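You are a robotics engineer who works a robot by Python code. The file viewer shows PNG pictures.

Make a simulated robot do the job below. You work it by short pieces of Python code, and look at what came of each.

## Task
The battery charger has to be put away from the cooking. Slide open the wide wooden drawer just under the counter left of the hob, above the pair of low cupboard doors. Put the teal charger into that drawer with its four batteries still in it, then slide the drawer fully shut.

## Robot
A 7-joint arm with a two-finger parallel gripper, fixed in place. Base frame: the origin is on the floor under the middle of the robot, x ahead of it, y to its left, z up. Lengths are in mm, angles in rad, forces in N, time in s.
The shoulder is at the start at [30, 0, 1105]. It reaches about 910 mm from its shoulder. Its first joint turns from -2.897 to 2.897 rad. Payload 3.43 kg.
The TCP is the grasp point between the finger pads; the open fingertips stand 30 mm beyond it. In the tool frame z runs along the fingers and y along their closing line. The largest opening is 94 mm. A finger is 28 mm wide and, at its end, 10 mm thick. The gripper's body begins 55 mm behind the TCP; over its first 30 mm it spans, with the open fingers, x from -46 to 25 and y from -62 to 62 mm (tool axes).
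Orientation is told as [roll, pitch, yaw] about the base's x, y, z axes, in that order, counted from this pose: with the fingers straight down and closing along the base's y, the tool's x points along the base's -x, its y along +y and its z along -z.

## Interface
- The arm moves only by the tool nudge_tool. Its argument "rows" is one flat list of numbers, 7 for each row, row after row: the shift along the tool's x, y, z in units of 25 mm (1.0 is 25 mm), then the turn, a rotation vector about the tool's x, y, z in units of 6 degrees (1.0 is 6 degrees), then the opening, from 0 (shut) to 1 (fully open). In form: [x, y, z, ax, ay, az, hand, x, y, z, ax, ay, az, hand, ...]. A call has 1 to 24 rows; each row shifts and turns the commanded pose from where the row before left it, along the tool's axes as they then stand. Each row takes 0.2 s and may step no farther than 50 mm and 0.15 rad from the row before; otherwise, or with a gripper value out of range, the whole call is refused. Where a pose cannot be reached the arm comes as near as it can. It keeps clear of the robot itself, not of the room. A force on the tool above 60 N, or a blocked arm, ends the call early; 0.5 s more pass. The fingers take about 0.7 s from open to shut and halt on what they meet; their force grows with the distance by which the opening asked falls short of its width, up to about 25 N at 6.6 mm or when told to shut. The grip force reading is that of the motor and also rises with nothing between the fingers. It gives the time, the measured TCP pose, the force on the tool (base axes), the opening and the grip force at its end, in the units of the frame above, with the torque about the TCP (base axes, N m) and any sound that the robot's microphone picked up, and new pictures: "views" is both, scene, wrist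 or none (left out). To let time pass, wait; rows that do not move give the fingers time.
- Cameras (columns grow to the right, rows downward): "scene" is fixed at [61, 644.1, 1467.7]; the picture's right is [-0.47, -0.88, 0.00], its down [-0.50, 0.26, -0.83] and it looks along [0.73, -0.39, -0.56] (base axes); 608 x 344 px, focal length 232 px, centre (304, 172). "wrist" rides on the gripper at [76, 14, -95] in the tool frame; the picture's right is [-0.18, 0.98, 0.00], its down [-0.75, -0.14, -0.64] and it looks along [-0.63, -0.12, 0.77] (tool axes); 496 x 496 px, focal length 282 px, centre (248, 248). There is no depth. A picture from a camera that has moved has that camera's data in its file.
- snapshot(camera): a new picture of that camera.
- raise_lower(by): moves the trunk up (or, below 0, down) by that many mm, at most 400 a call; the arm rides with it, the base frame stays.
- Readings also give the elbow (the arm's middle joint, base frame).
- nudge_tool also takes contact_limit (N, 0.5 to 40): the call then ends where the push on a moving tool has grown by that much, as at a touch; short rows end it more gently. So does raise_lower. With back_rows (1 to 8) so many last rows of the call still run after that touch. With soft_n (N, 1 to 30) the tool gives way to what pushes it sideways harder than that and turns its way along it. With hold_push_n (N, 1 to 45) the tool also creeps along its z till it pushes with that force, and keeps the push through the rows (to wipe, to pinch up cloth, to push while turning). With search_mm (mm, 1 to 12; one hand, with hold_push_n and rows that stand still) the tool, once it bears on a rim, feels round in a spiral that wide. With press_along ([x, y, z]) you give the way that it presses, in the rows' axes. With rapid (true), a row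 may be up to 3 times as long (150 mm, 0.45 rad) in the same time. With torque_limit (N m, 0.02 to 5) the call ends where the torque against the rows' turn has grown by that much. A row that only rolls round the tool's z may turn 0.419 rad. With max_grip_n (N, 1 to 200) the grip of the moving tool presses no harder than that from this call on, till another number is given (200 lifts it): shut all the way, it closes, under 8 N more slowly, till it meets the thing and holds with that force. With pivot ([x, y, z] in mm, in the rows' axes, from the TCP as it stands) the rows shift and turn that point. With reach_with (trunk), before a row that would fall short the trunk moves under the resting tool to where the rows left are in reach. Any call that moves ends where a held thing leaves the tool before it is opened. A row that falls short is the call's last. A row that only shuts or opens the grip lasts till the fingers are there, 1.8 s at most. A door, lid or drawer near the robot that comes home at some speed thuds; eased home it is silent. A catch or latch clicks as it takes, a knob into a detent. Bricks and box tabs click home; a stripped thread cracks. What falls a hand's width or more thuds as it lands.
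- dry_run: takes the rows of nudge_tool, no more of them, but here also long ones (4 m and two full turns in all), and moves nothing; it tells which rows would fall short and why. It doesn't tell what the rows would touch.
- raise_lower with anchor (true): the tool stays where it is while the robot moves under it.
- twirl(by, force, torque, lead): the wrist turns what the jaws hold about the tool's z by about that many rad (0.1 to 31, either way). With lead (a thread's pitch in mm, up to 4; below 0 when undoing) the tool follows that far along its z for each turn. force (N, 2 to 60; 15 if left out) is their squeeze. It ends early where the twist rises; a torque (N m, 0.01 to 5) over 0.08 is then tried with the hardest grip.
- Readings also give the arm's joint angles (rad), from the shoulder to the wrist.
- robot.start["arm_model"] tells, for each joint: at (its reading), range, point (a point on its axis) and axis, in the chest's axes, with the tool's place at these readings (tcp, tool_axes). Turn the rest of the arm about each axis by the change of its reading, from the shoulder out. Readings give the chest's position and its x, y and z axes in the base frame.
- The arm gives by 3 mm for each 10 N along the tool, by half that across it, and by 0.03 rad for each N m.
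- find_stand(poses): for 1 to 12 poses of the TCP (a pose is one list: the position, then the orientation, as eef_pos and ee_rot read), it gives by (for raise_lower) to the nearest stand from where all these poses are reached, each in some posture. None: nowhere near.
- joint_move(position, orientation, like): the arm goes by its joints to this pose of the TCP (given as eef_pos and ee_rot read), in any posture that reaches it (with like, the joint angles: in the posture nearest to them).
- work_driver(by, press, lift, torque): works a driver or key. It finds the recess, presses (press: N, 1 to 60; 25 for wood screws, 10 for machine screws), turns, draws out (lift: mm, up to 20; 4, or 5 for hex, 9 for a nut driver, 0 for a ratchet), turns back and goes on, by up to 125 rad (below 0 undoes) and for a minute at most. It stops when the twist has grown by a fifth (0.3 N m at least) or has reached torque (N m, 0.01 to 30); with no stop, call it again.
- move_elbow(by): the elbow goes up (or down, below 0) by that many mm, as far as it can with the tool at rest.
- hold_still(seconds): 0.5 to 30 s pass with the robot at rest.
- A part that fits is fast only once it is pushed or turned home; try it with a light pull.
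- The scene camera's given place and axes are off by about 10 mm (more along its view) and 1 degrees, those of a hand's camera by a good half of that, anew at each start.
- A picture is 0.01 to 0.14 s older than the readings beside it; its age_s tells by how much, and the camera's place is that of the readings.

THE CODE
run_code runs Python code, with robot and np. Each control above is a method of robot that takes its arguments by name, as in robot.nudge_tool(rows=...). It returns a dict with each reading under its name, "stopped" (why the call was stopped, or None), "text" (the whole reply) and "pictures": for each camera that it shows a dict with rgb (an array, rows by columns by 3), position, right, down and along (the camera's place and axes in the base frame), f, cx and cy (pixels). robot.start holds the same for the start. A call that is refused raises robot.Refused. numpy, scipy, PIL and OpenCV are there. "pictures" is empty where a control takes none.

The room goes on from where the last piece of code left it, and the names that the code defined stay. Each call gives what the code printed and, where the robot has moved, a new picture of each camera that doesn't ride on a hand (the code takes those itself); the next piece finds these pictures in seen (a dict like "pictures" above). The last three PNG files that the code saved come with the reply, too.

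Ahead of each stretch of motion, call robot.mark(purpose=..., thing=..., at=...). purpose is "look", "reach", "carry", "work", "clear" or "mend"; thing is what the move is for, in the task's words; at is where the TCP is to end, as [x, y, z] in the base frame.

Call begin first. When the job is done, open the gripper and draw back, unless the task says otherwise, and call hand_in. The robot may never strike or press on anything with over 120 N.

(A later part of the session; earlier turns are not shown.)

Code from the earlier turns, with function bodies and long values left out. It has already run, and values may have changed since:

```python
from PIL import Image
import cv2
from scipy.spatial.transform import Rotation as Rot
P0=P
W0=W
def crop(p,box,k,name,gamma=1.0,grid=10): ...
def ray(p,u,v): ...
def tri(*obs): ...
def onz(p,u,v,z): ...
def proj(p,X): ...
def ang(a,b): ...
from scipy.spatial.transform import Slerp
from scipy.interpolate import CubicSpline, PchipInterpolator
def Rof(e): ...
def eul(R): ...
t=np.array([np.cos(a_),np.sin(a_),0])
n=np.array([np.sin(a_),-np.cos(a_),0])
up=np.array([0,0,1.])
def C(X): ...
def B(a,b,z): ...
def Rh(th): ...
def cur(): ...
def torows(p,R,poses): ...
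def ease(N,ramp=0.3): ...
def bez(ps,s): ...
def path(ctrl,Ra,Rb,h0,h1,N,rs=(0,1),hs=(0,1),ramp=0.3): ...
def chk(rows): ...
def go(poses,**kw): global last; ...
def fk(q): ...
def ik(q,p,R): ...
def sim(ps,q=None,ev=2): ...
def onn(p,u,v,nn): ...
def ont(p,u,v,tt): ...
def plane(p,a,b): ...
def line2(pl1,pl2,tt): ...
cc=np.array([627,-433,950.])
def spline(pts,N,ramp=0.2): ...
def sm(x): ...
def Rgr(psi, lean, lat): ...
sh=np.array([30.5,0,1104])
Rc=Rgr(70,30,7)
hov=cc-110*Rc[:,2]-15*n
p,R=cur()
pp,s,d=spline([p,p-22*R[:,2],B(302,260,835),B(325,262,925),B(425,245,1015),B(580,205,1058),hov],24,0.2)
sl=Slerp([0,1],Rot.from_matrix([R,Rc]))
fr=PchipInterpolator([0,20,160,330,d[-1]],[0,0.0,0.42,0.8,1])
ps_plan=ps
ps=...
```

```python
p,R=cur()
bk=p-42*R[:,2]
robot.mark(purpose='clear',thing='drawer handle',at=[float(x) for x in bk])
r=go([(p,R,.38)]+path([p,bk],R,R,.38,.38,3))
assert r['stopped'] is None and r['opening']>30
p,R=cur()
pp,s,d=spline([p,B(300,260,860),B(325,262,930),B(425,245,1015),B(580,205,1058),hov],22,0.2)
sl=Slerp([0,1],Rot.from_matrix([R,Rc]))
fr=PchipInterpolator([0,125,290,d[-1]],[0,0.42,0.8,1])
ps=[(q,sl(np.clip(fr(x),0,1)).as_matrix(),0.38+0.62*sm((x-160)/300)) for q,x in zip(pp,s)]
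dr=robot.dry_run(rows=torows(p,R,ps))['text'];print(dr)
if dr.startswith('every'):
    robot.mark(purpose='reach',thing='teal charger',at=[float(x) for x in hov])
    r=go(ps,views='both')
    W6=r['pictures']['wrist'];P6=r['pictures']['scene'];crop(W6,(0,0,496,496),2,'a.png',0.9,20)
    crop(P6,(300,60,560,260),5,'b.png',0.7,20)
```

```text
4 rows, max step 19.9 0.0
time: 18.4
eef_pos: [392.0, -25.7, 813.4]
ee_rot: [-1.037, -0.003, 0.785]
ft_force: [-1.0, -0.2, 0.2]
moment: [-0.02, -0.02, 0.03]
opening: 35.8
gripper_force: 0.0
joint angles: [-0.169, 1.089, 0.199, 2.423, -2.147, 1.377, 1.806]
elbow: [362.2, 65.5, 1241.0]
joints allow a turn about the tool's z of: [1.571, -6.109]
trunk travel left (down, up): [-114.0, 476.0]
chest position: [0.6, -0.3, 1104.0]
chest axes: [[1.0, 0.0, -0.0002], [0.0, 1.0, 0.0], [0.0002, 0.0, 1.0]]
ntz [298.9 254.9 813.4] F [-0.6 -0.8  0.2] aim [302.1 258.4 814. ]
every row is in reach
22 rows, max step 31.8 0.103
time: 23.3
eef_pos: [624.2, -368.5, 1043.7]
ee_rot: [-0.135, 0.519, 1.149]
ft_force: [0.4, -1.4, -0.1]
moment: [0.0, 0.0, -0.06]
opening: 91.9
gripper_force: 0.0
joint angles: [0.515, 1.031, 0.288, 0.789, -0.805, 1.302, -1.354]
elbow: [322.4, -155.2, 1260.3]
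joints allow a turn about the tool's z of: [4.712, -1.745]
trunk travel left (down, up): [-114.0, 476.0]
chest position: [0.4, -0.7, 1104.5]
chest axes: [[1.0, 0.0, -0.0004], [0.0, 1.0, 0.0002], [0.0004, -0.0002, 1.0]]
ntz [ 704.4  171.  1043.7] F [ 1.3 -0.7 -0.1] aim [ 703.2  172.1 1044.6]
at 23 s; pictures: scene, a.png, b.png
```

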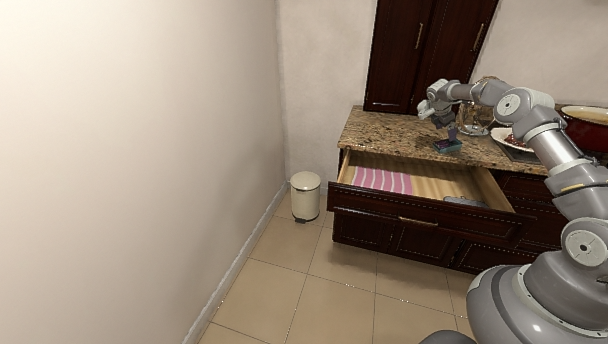

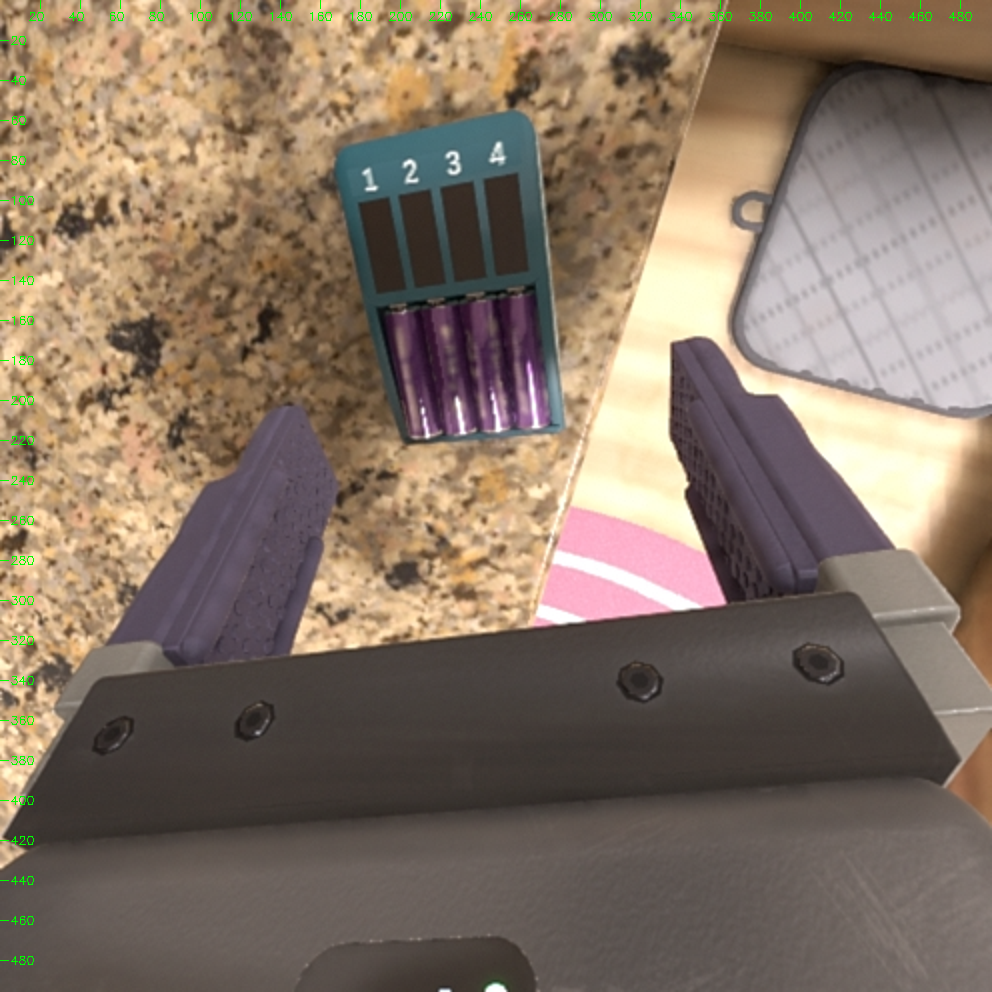

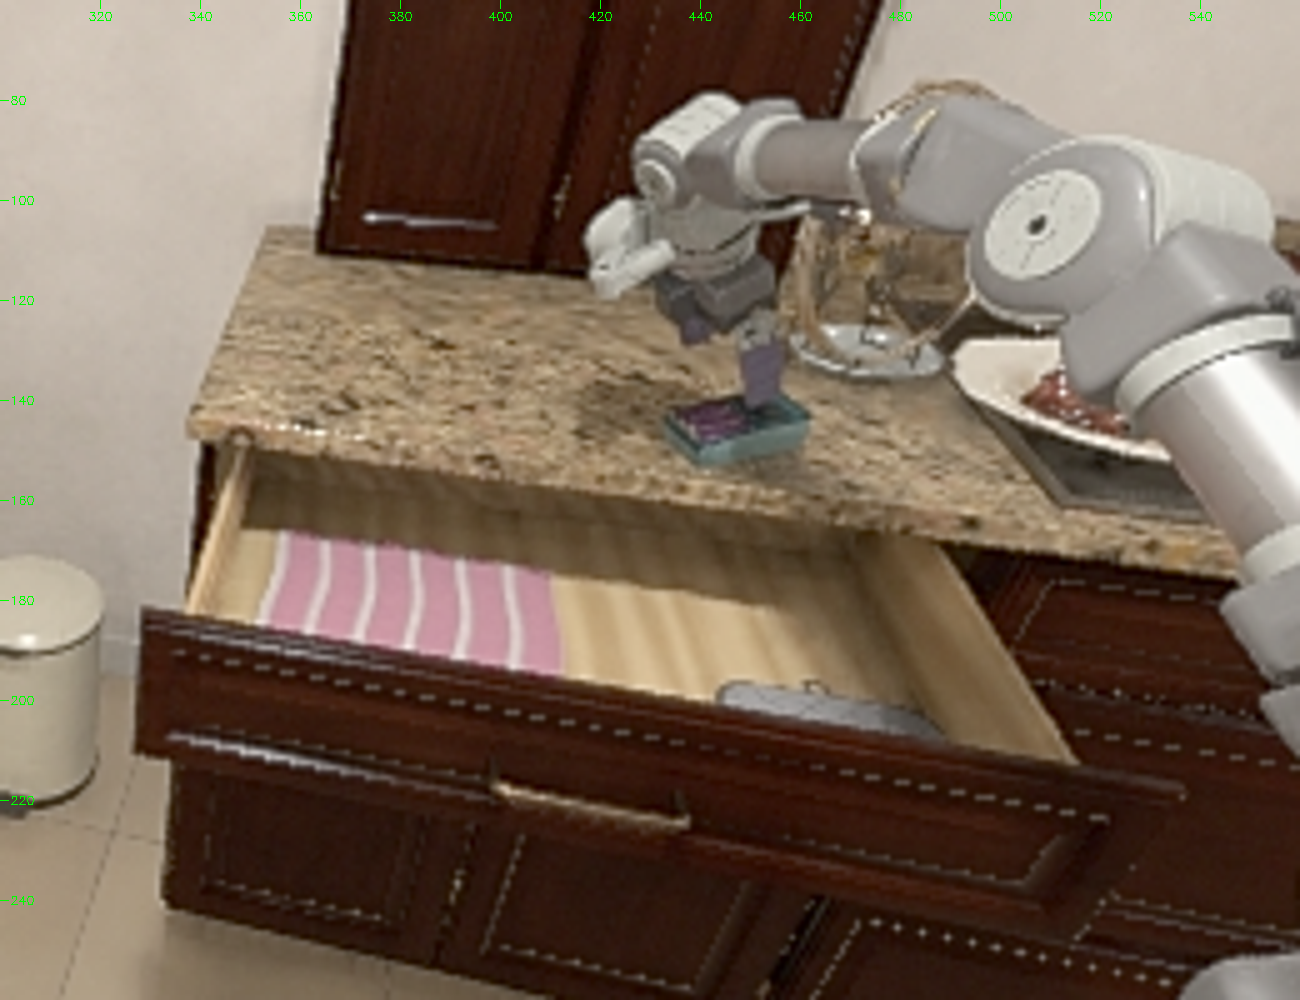

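```python
crop(W6,(140,40,320,240),5,'a.png',0.7,10)
crop(W0,(160,235,260,305),12,'b.png',1.0,10)
pts={'1':((174.5,283),(184.8,90)),'2':((176,277.5),(205,86)),'3':((176.2,272.3),(226.5,82)),'4':((176.7,267),(248.5,77)),
'c1':((226.5,260),(282.5,215.5)),'c4':((221.5,283.5),(202.5,222)),'spot':((249.5,284),(130,300))}
for k,(b,c) in pts.items():
    X,e=tri((W0,*b),(W6,*c));print(k,X,C(X),e)
print('loop',tri((P6,463,197.5),(W6,375,105)),C(tri((P6,463,197.5),(W6,375,105))[0]))
# counter height by photo-consistency
def ortho(p,z,n0,n1,t0,t1,res=1.0):
    N,T=np.meshgrid(np.arange(n1,n0,-res),np.arange(t1,t0,-res),indexing='ij')
    X=N[...,None]*n+T[...,None]*t+z*up-p['position'];zz=X@p['along']
    u=p['cx']+p['f']*(X@p['right'])/zz-.5;v=p['cy']+p['f']*(X@p['down'])/zz-.5
    return cv2.remap(p['rgb'],u.astype('f4'),v.astype('f4'),cv2.INTER_LINEAR)
for z in range(904,932,3):
    A=cv2.GaussianBlur(ortho(W6,z,730,860,185,250).mean(2).astype('f4'),(0,0),1.5);Bb=ortho(W0,z,715,875,170,265).mean(2).astype('f4')
    m=cv2.matchTemplate(Bb,A,cv2.TM_CCOEFF_NORMED);i=np.unravel_index(m.argmax(),m.shape);print(z,m.max().round(2),np.array(i)-15)
```

```text
1 [ 632.9 -479.7  966. ] [788.2  97.3 966. ] [2.2, 2.2]
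2 [ 619.6 -472.9  965.4] [773.9  92.9 965.4] [1.2, 1.2]
3 [ 605.7 -467.   965.7] [759.8  87.5 965.7] [1.6, 1.6]
4 [ 591.9 -460.9  966.5] [745.7  82.2 966.5] [1.5, 1.5]
c1 [ 617.4 -371.7  938.7] [701.8 164.  938.7] [2.3, 2.3]
c4 [ 677.9 -397.8  941.6] [763.3 187.4 941.6] [1.3, 1.3]
spot [ 938.  -372.2  730.6] [931.9 387.1 730.6] [19.8, 19.8]
loop (array([ 465.3, -433.9,  736.9]), [2.2, 2.2]) [636.1  13.3 736.9]
904 0.11 [-6  0]
907 0.11 [-5  0]
910 0.12 [-3  1]
913 0.12 [-1  2]
916 0.13 [1 2]
919 0.14 [3 3]
922 0.15 [5 4]
925 0.16 [6 4]
928 0.18 [8 5]
931 0.18 [10  6]
at 23 s; pictures: a.png, b.png
```

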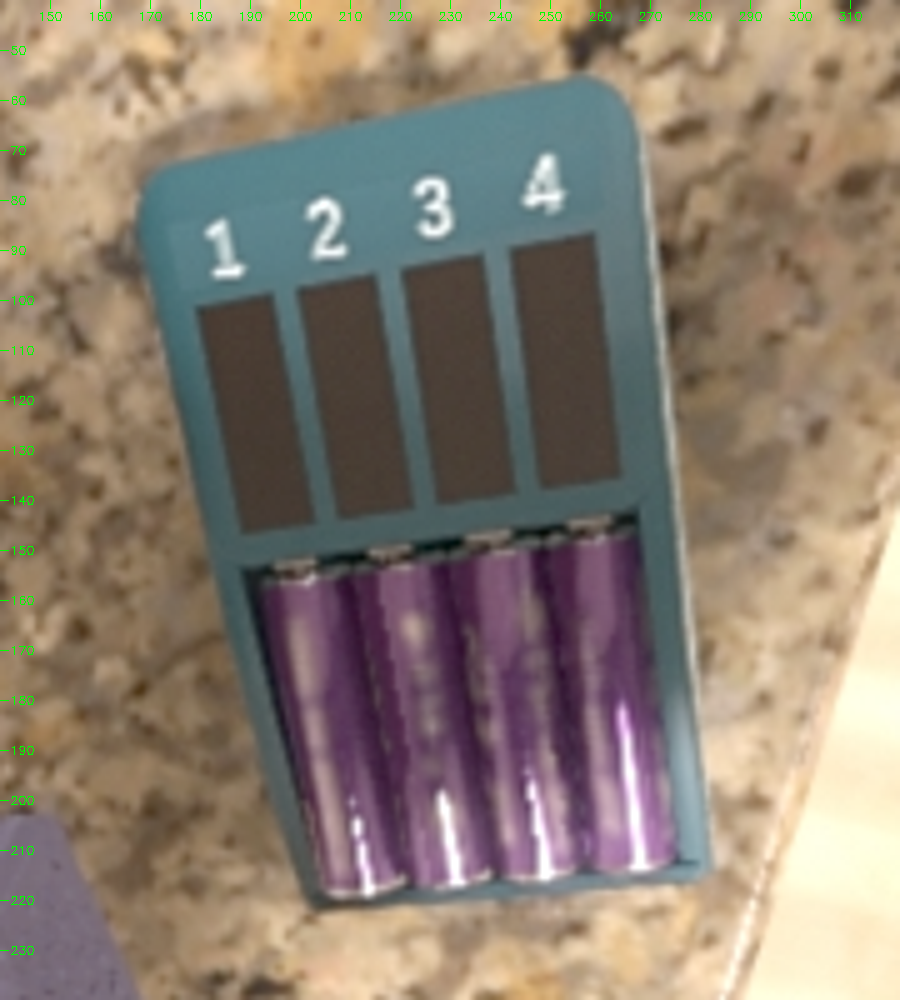

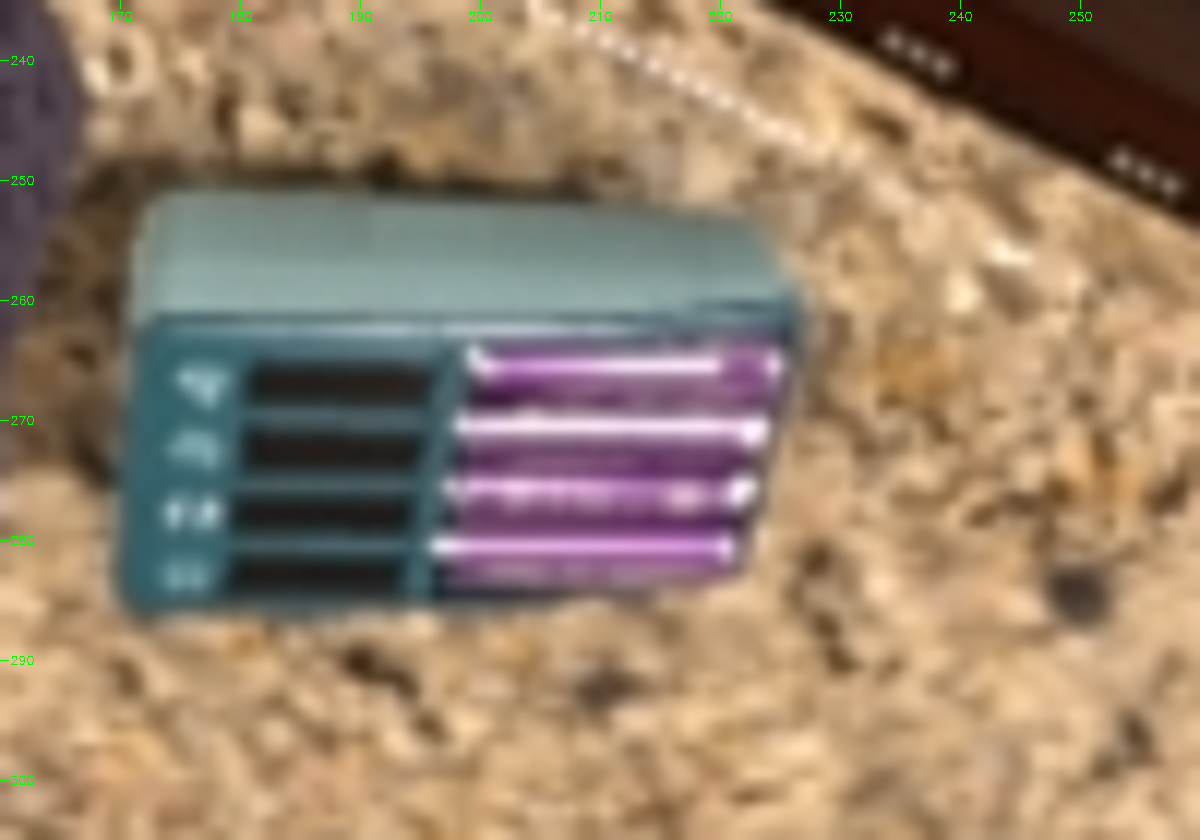

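```python
def ortho_save(p,z,n0,n1,t0,t1,res,name,g=50):
    o=ortho(p,z,n0,n1,t0,t1,res).copy()
    for a in range(-(-n0//g)*g,n1,g):
        y=int((n1-a)/res);cv2.line(o,(0,y),(o.shape[1],y),(0,200,0),1);cv2.putText(o,str(a),(2,y-2),0,.5,(0,255,0))
    for a in range(-(-t0//g)*g,t1,g):
        x=int((t1-a)/res);cv2.line(o,(x,0),(x,o.shape[0]),(0,200,0),1);cv2.putText(o,str(a),(x+2,14),0,.5,(0,255,0))
    Image.fromarray(o).save(name)
ortho_save(W6,737,380,780,-120,380,.5,'a.png')
ortho_save(P6,737,380,880,-120,580,.7,'b.png')
# side edges of the charger
e=[onz(W6,170,95,963),onz(W6,184,152,955),onz(W6,201,215,939),onz(W6,268,72,963),onz(W6,274.5,141,955),onz(W6,282.5,210,939)]
u=np.array([np.cos(np.radians(67)),np.sin(np.radians(67)),0]);v=np.array([u[1],-u[0],0]);cc=np.array([627.6,-432.7,943])
print([(((x-cc)@u).round(1),((x-cc)@v).round(1)) for x in e],(onz(W6,215,64,960)-cc)@u,(onz(W6,243,219,936)-cc)@u)
p,R=cur()
for a in [(73,32,4.5),(72,30,5),(71,30,5),(70,30,5)]:
    S=Rgr(*a);g=cc-17*S[:,2]
    print(a,g.round(1),np.linalg.norm(g-205*S[:,2]-sh).round(),[round((g+S@[x,y,30])[2],1) for x in(-14,14) for y in(-57,57)],robot.dry_run(rows=torows(p,R,path([p,g-50*S[:,2],g],R,S,1,1,8)))['text'])
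```

```text
[(np.float64(-38.9), np.float64(34.9)), (np.float64(-1.3), np.float64(34.1)), (np.float64(47.4), np.float64(34.1)), (np.float64(-40.2), np.float64(-34.8)), (np.float64(1.0), np.float64(-34.1)), (np.float64(50.1), np.float64(-33.7))] -53.13824029969348 54.32079927286791
(73, 32, 4.5) [ 629.2 -423.8  957.4] 694.0 [np.float64(929.1), np.float64(920.1), np.float64(943.9), np.float64(934.9)] every row is in reach
(72, 30, 5) [ 629.  -424.2  957.7] 695.0 [np.float64(929.8), np.float64(919.8), np.float64(943.7), np.float64(933.8)] every row is in reach
(71, 30, 5) [ 629.2 -424.2  957.7] 697.0 [np.float64(929.8), np.float64(919.8), np.float64(943.7), np.float64(933.8)] every row is in reach
(70, 30, 5) [ 629.3 -424.3  957.7] 699.0 [np.float64(929.8), np.float64(919.8), np.float64(943.7), np.float64(933.8)] every row is in reach
at 23 s; pictures: scene, a.png, b.png
```

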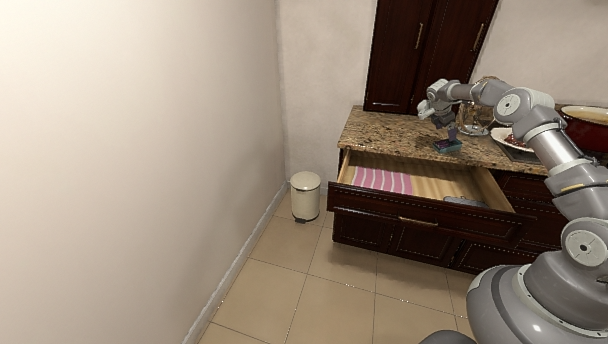

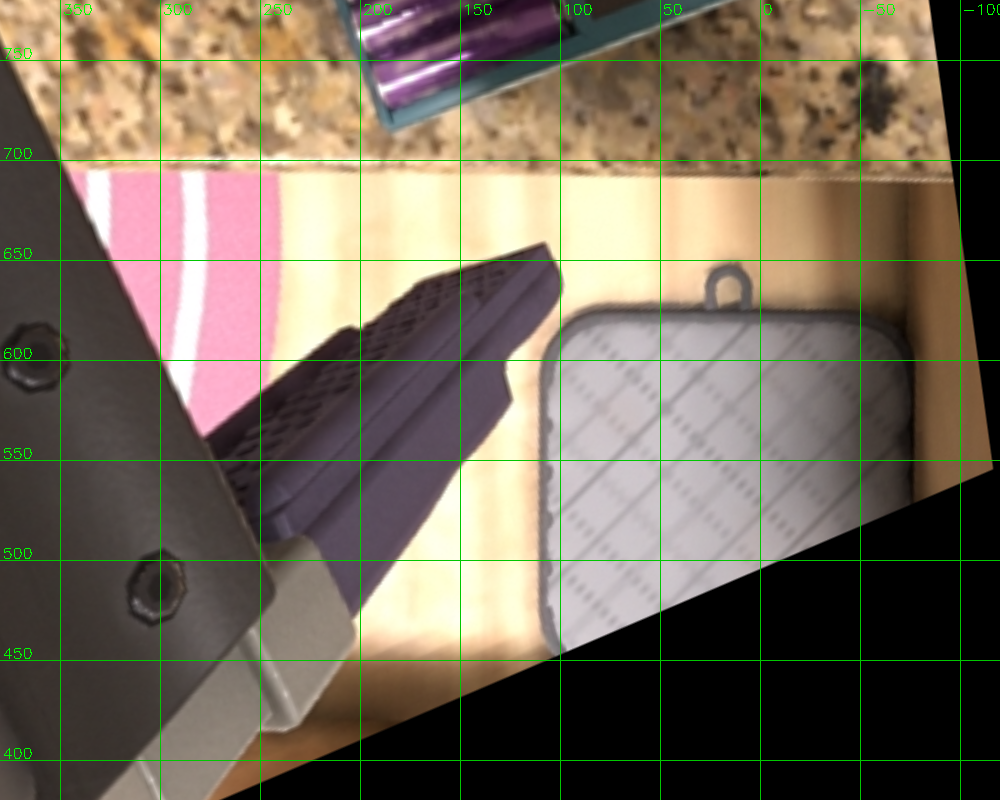

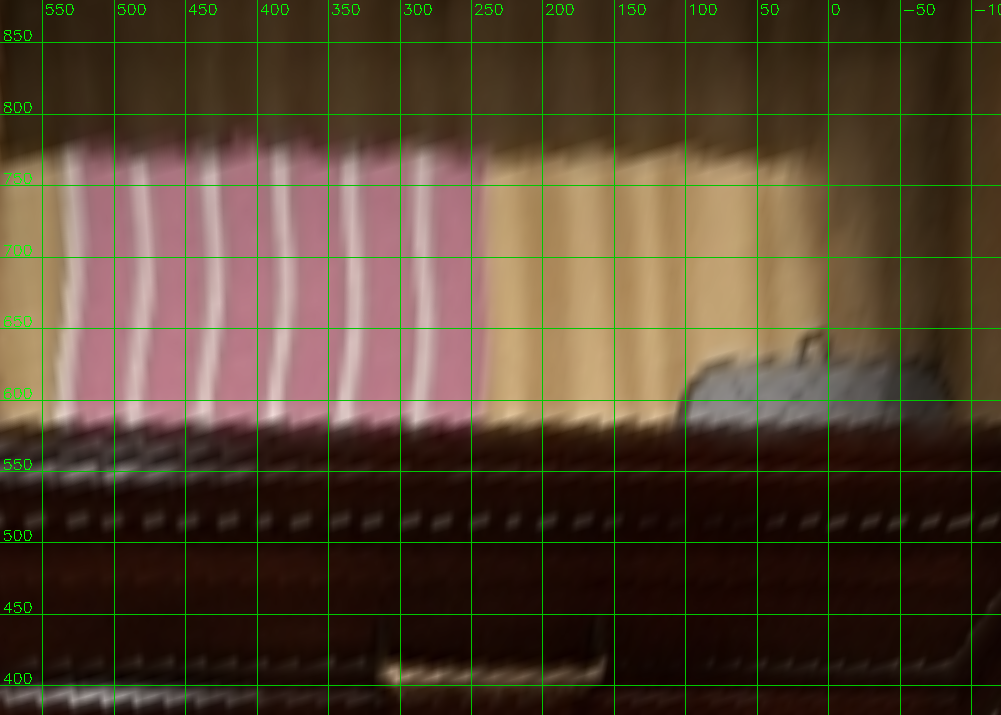

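```python
S=Rgr(72,30,5);cc=np.array([627.6,-432.7,944.5]);g=cc-17*S[:,2]
robot.mark(purpose='reach',thing='teal charger',at=[float(x) for x in g])
p,R=cur()
r=go(path([p,g-60*S[:,2],g],R,S,1,1,9,rs=(0,.6),ramp=.4),views='both')
W7=r['pictures']['wrist'];P7=r['pictures']['scene'];crop(W7,(0,0,496,496),2,'a.png',0.8,20)
crop(P7,(400,90,500,170),10,'b.png',0.7,10)
```

```text
9 rows, max step 18.7 0.015
time: 25.4
eef_pos: [629.4, -423.2, 960.9]
ee_rot: [-0.108, 0.517, 1.203]
ft_force: [0.3, -0.2, 1.0]
moment: [0.01, 0.01, 0.02]
opening: 91.9
gripper_force: 0.0
joint angles: [0.552, 1.265, 0.271, 0.555, -0.806, 1.244, -1.485]
elbow: [339.8, -178.9, 1179.8]
joints allow a turn about the tool's z of: [4.712, -1.571]
trunk travel left (down, up): [-114.0, 476.0]
chest position: [0.4, -0.7, 1104.5]
chest axes: [[1.0, 0.0, -0.0004], [0.0, 1.0, 0.0002], [0.0004, -0.0002, 1.0]]
ntz [746.3 135.4 960.9] F [0.4 0.1 1. ] aim [746.7 134.4 959.2]
at 25 s; pictures: scene, a.png, b.png
```

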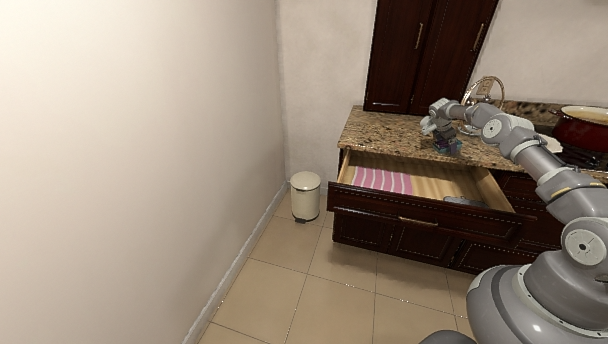

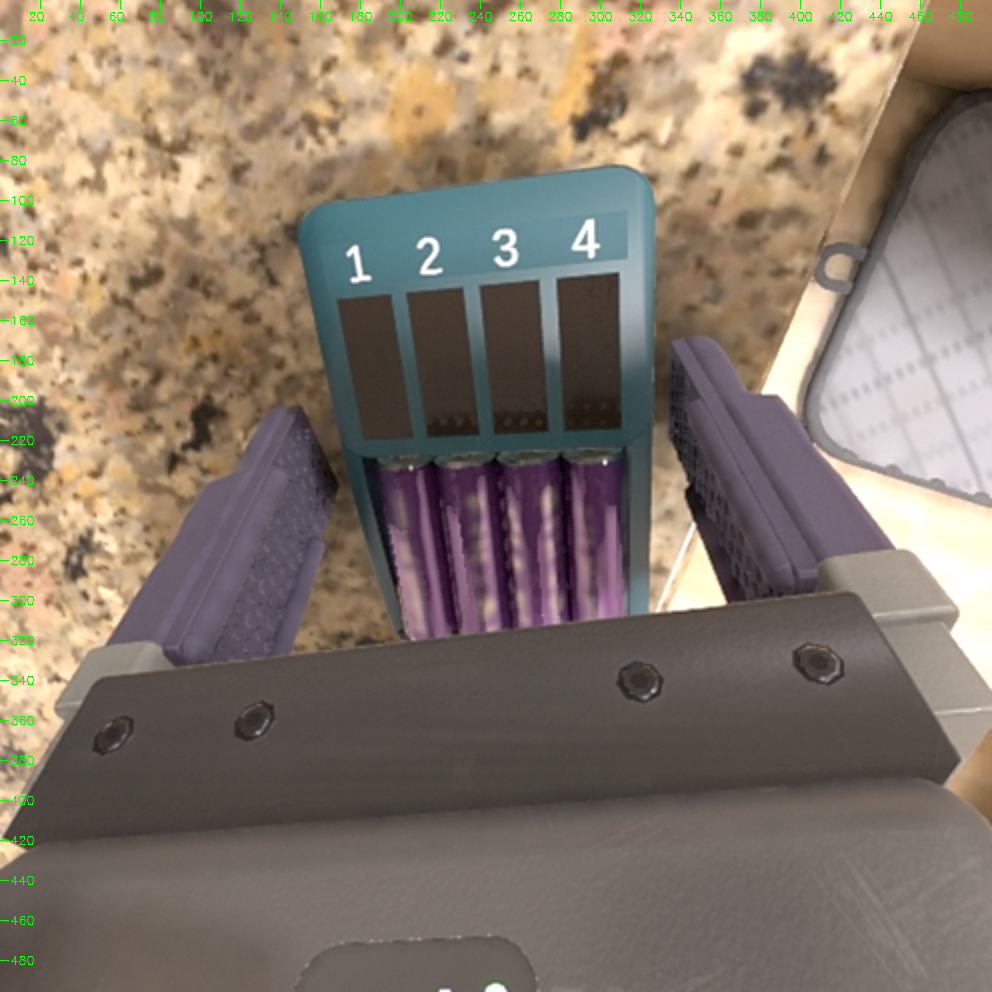

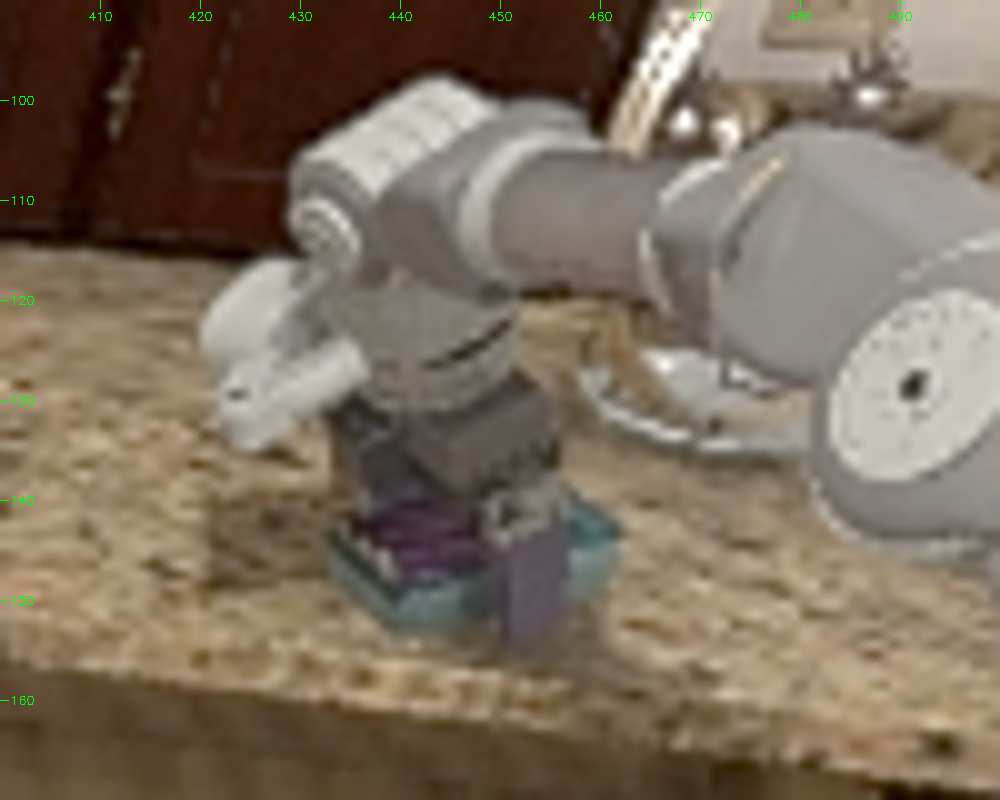

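```python
for k,(b,c) in {'1':((184.8,90),(179,132)),'4':((248.5,77),(293,119)),'d1':((188,147),(181.5,220)),'d4':((264,135.5),(310.5,214)),'spot':((320,30),(395,43)),'spot2':((131,166),(100,214))}.items():
    X,e=tri((W6,*b),(W7,*c));print(k,X,e)
rows=[]
for h in (.86,.79,.74,.69,.62,0): rows+=[0,0,0,0,0,0,h]
last=r=robot.nudge_tool(rows=rows,views='both');print(r['text'])
W8=r['pictures']['wrist'];P8=r['pictures']['scene'];crop(W8,(0,0,496,496),2,'a.png',0.8,20)
```

```text
1 [ 633.4 -479.   962.1] [0.4, 0.4]
4 [ 591.4 -457.6  971. ] [0.7, 0.7]
d1 [ 652.4 -447.   958.8] [0.4, 0.4]
d4 [ 600.2 -423.9  962.3] [0.7, 0.7]
spot [ 532.1 -475.2  922.3] [0.1, 0.1]
spot2 [ 733.4 -485.3  897.1] [0.0, 0.0]
time: 27.6
eef_pos: [630.4, -424.2, 961.4]
ee_rot: [-0.111, 0.523, 1.2]
ft_force: [0.4, -0.9, 5.1]
mean force: [0.29, -0.54, 2.46]
moment: [0.03, -0.24, -0.01]
opening: 71.1
gripper_force: 23.9
joint angles: [0.548, 1.267, 0.267, 0.55, -0.808, 1.246, -1.482]
elbow: [338.6, -177.9, 1180.1]
joints allow a turn about the tool's z of: [4.712, -1.571]
trunk travel left (down, up): [-114.0, 476.0]
chest position: [0.0, -0.6, 1104.5]
chest axes: [[1.0, 0.0, 0.0], [0.0, 1.0, 0.0], [0.0, 0.0, 1.0]]
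at 28 s; pictures: scene, a.png
```

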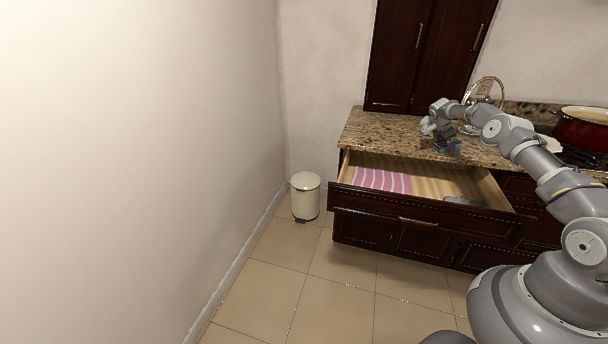

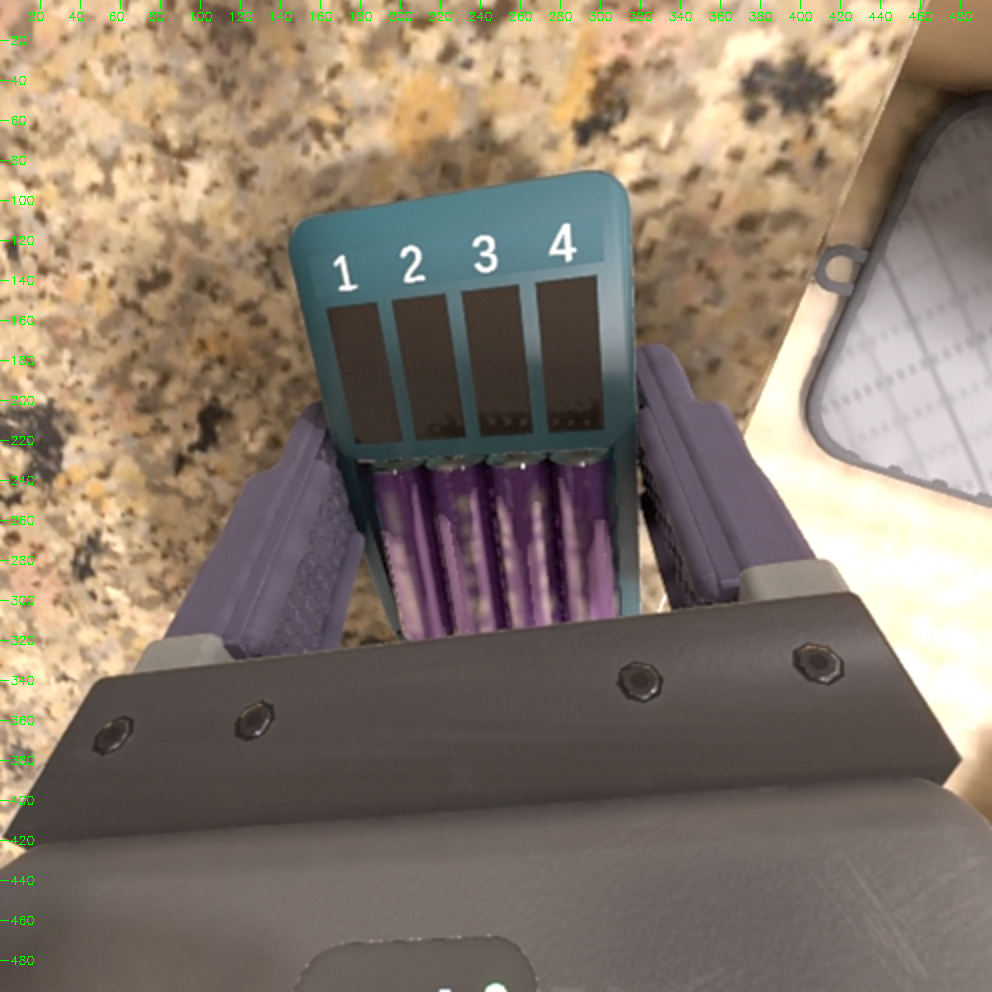

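```python
p,R=cur();Gc,Rgc=p.copy(),R.copy()
Sp=Rgr(46,30,2.5)
ab=B(556,186,840)
pp,s,d=spline([p,p+B(-10,2,32),B(690,148,1022),B(610,172,1008),B(565,184,940),ab],20,0.25)
sl=Slerp([0,1],Rot.from_matrix([R,Sp]))
ps=[(q,sl(sm((x-25)/220)).as_matrix(),0) for q,x in zip(pp,s)]
for q,S_,h in ps[::2]: print(C(q))
dr=robot.dry_run(rows=torows(p,R,ps+[(ab-70*up,Sp,0)]))['text'];print(dr)
if dr.startswith('every'):
    robot.mark(purpose='carry',thing='teal charger',at=[float(x) for x in B(556,186,782)])
    r=go(ps,views='both')
    W9=r['pictures']['wrist'];P9=r['pictures']['scene'];crop(W9,(0,0,496,496),2,'a.png',0.9,20)
    crop(P9,(300,60,560,260),5,'b.png',0.7,20)
```

```text
[747.2 135.5 963.8]
[742.6 136.4 982.7]
[ 719.5  141.1 1010.8]
[ 672.6  152.7 1024.5]
[ 626.7  166.8 1017.2]
[590.3 177.7 989.2]
[567.2 183.5 946.7]
[557.3 185.8 899.8]
[555.8 186.1 861.6]
[556.  186.  842.4]
every row is in reach
20 rows, max step 25.4 0.073
time: 32.0
eef_pos: [526.8, -252.8, 839.5]
ee_rot: [-0.044, 0.522, 0.782]
ft_force: [-0.3, 0.6, -2.0]
moment: [0.0, 0.04, -0.03]
opening: 70.9
gripper_force: 23.6
joint angles: [0.424, 1.087, 0.206, 1.342, -0.763, 1.096, -0.611]
elbow: [342.3, -133.4, 1241.8]
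joints allow a turn about the tool's z of: [4.712, -2.618]
trunk travel left (down, up): [-114.0, 476.0]
chest position: [0.6, -1.1, 1104.8]
chest axes: [[1.0, 0.0, -0.0004], [0.0, 1.0, 0.0002], [0.0004, -0.0002, 1.0]]
ntz [553.9 186.  839.5] F [-0.6  0.2 -2. ] aim [556. 186. 840.]
at 32 s; pictures: scene, a.png, b.png
```

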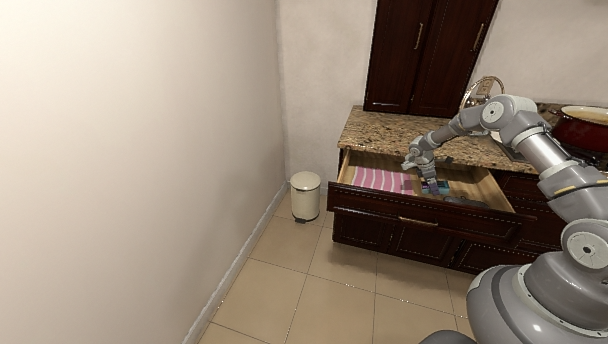

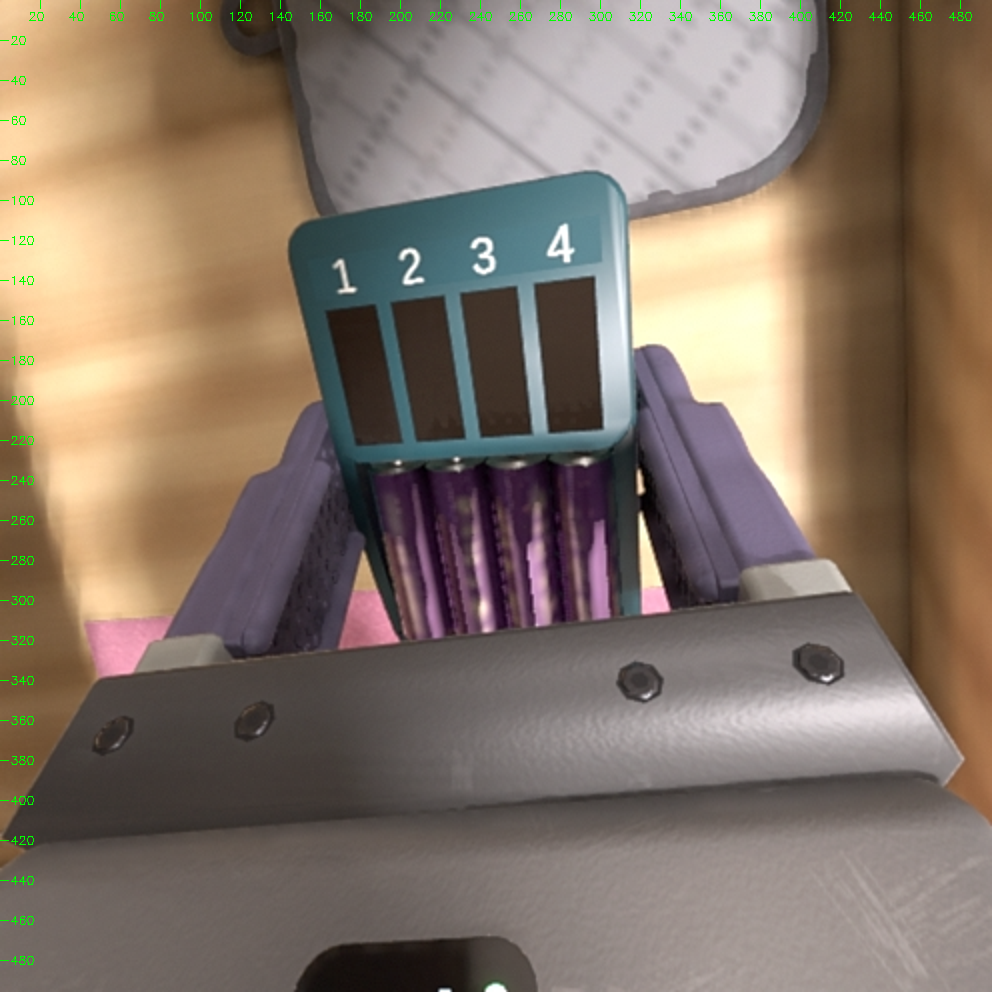

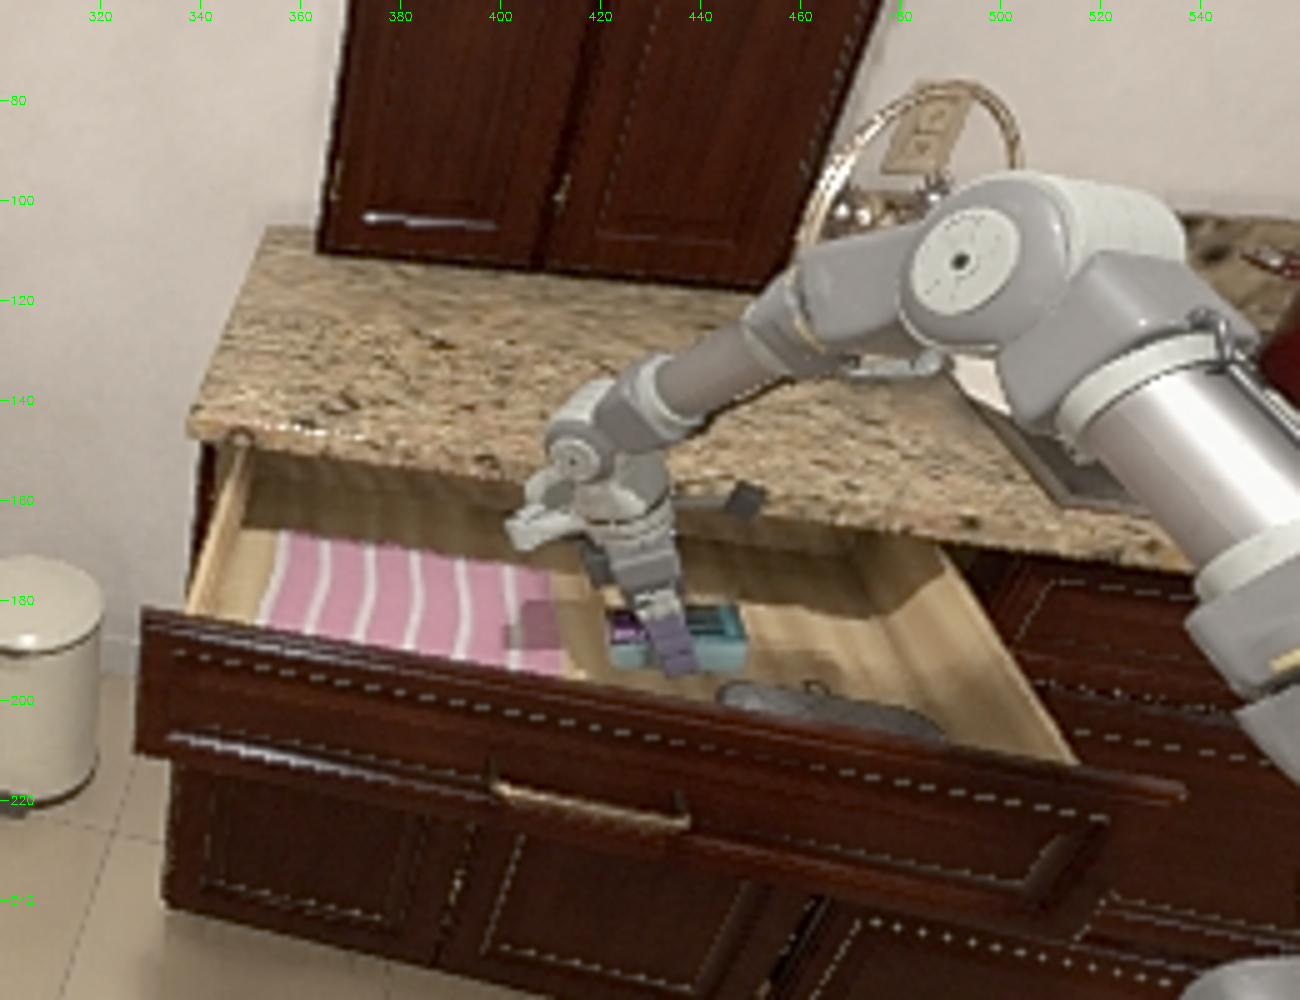

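```python
X,e=tri((W6,375,105),(W9,126,12));print(C(X),e)
print('towel',C(onz(W9,180,296,738)),C(onz(W9,328,293,738)),'holder',C(onz(W9,325,108,738)))
p,R=cur();S2=Rgr(46,30,1.0)
E=B(555,187,768)
robot.mark(purpose='carry',thing='teal charger',at=[float(x) for x in B(555,187,780)])
sl=Slerp([0,1],Rot.from_matrix([R,S2]))
zs=[830,819,808,799,794]+list(np.arange(791,764,-2.0))
ps=[(np.r_[(p+(E-p)*min(1,(i+1)/3))[:2],z],sl(min(1,(i+1)/3)).as_matrix(),0) for i,z in enumerate(zs)]
r=go(ps,contact_limit=3,views='both')
W10=r['pictures']['wrist'];crop(W10,(0,0,496,496),2,'a.png',0.9,20)
```

```text
[636.2  14.2 731.5] [0.3, 0.3]
towel [636.6 238.6 738. ] [512.7 249.4 738. ] holder [500.5 111.2 738. ]
19 rows, max step 11.0 0.007
time: 36.1
eef_pos: [527.6, -253.2, 779.3]
ee_rot: [-0.024, 0.527, 0.791]
ft_force: [-0.6, -0.1, -1.3]
moment: [0.0, -0.07, -0.02]
opening: 70.9
gripper_force: 23.9
joint angles: [0.408, 1.225, 0.183, 1.251, -0.768, 1.061, -0.604]
elbow: [360.8, -135.0, 1195.3]
joints allow a turn about the tool's z of: [4.538, -2.443]
trunk travel left (down, up): [-115.0, 475.0]
chest position: [0.5, -1.1, 1104.7]
chest axes: [[1.0, 0.0, -0.0004], [0.0, 1.0, 0.0002], [0.0004, -0.0002, 1.0]]
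stopped in row 14: the force on the tool changed by as much as was asked; the commanded pose now lies on the row's line, as far along as the tool got
ntz [554.8 186.3 779.3] F [-0.4 -0.5 -1.3] aim [555. 187. 765.]
at 36 s; pictures: scene, a.png
```

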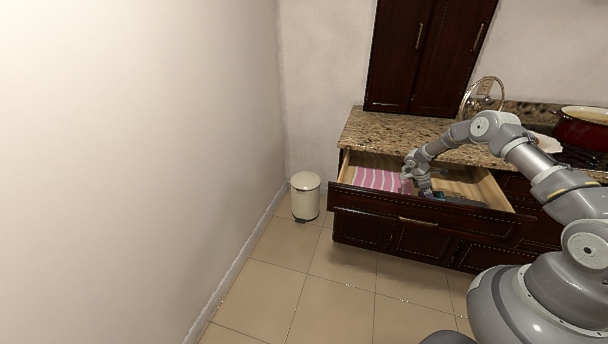

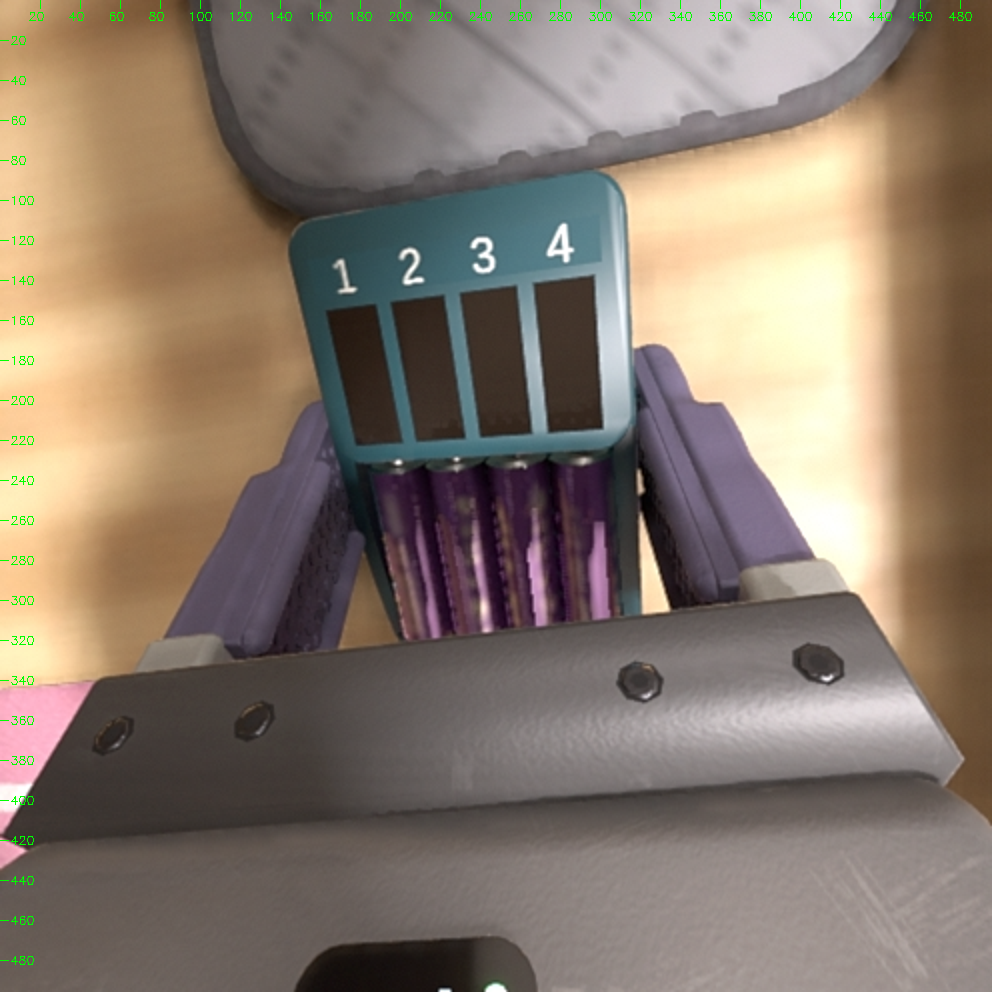

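```python
p,R=cur();E=B(535,215,900)
robot.mark(purpose='clear',thing='teal charger',at=[float(x) for x in E])
ps=[(p-0.7*up,R,.80),(p-0.7*up,R,.96)]+path([p,p-55*R[:,2],E],R,R,.96,.96,7,ramp=.4)
r=go(ps,views='both')
W11=r['pictures']['wrist'];P11=r['pictures']['scene'];crop(W11,(0,0,496,496),2,'a.png',0.9,20)
crop(P11,(300,60,560,260),5,'b.png',0.7,20)
```

```text
9 rows, max step 30.2 0.0
time: 39.0
eef_pos: [532.5, -218.5, 901.4]
ee_rot: [-0.023, 0.527, 0.794]
ft_force: [0.0, -0.6, 0.2]
moment: [0.0, 0.0, -0.01]
opening: 90.1
gripper_force: 0.1
joint angles: [0.377, 0.974, 0.222, 1.368, -0.693, 1.201, -0.639]
elbow: [331.6, -112.3, 1279.5]
joints allow a turn about the tool's z of: [4.712, -2.618]
trunk travel left (down, up): [-115.0, 475.0]
chest position: [0.4, -1.0, 1104.8]
chest axes: [[1.0, 0.0, -0.0003], [0.0, 1.0, 0.0001], [0.0003, -0.0001, 1.0]]
ntz [534.1 214.6 901.4] F [ 0.4 -0.4  0.2] aim [535. 215. 900.]
at 39 s; pictures: scene, a.png, b.png
```

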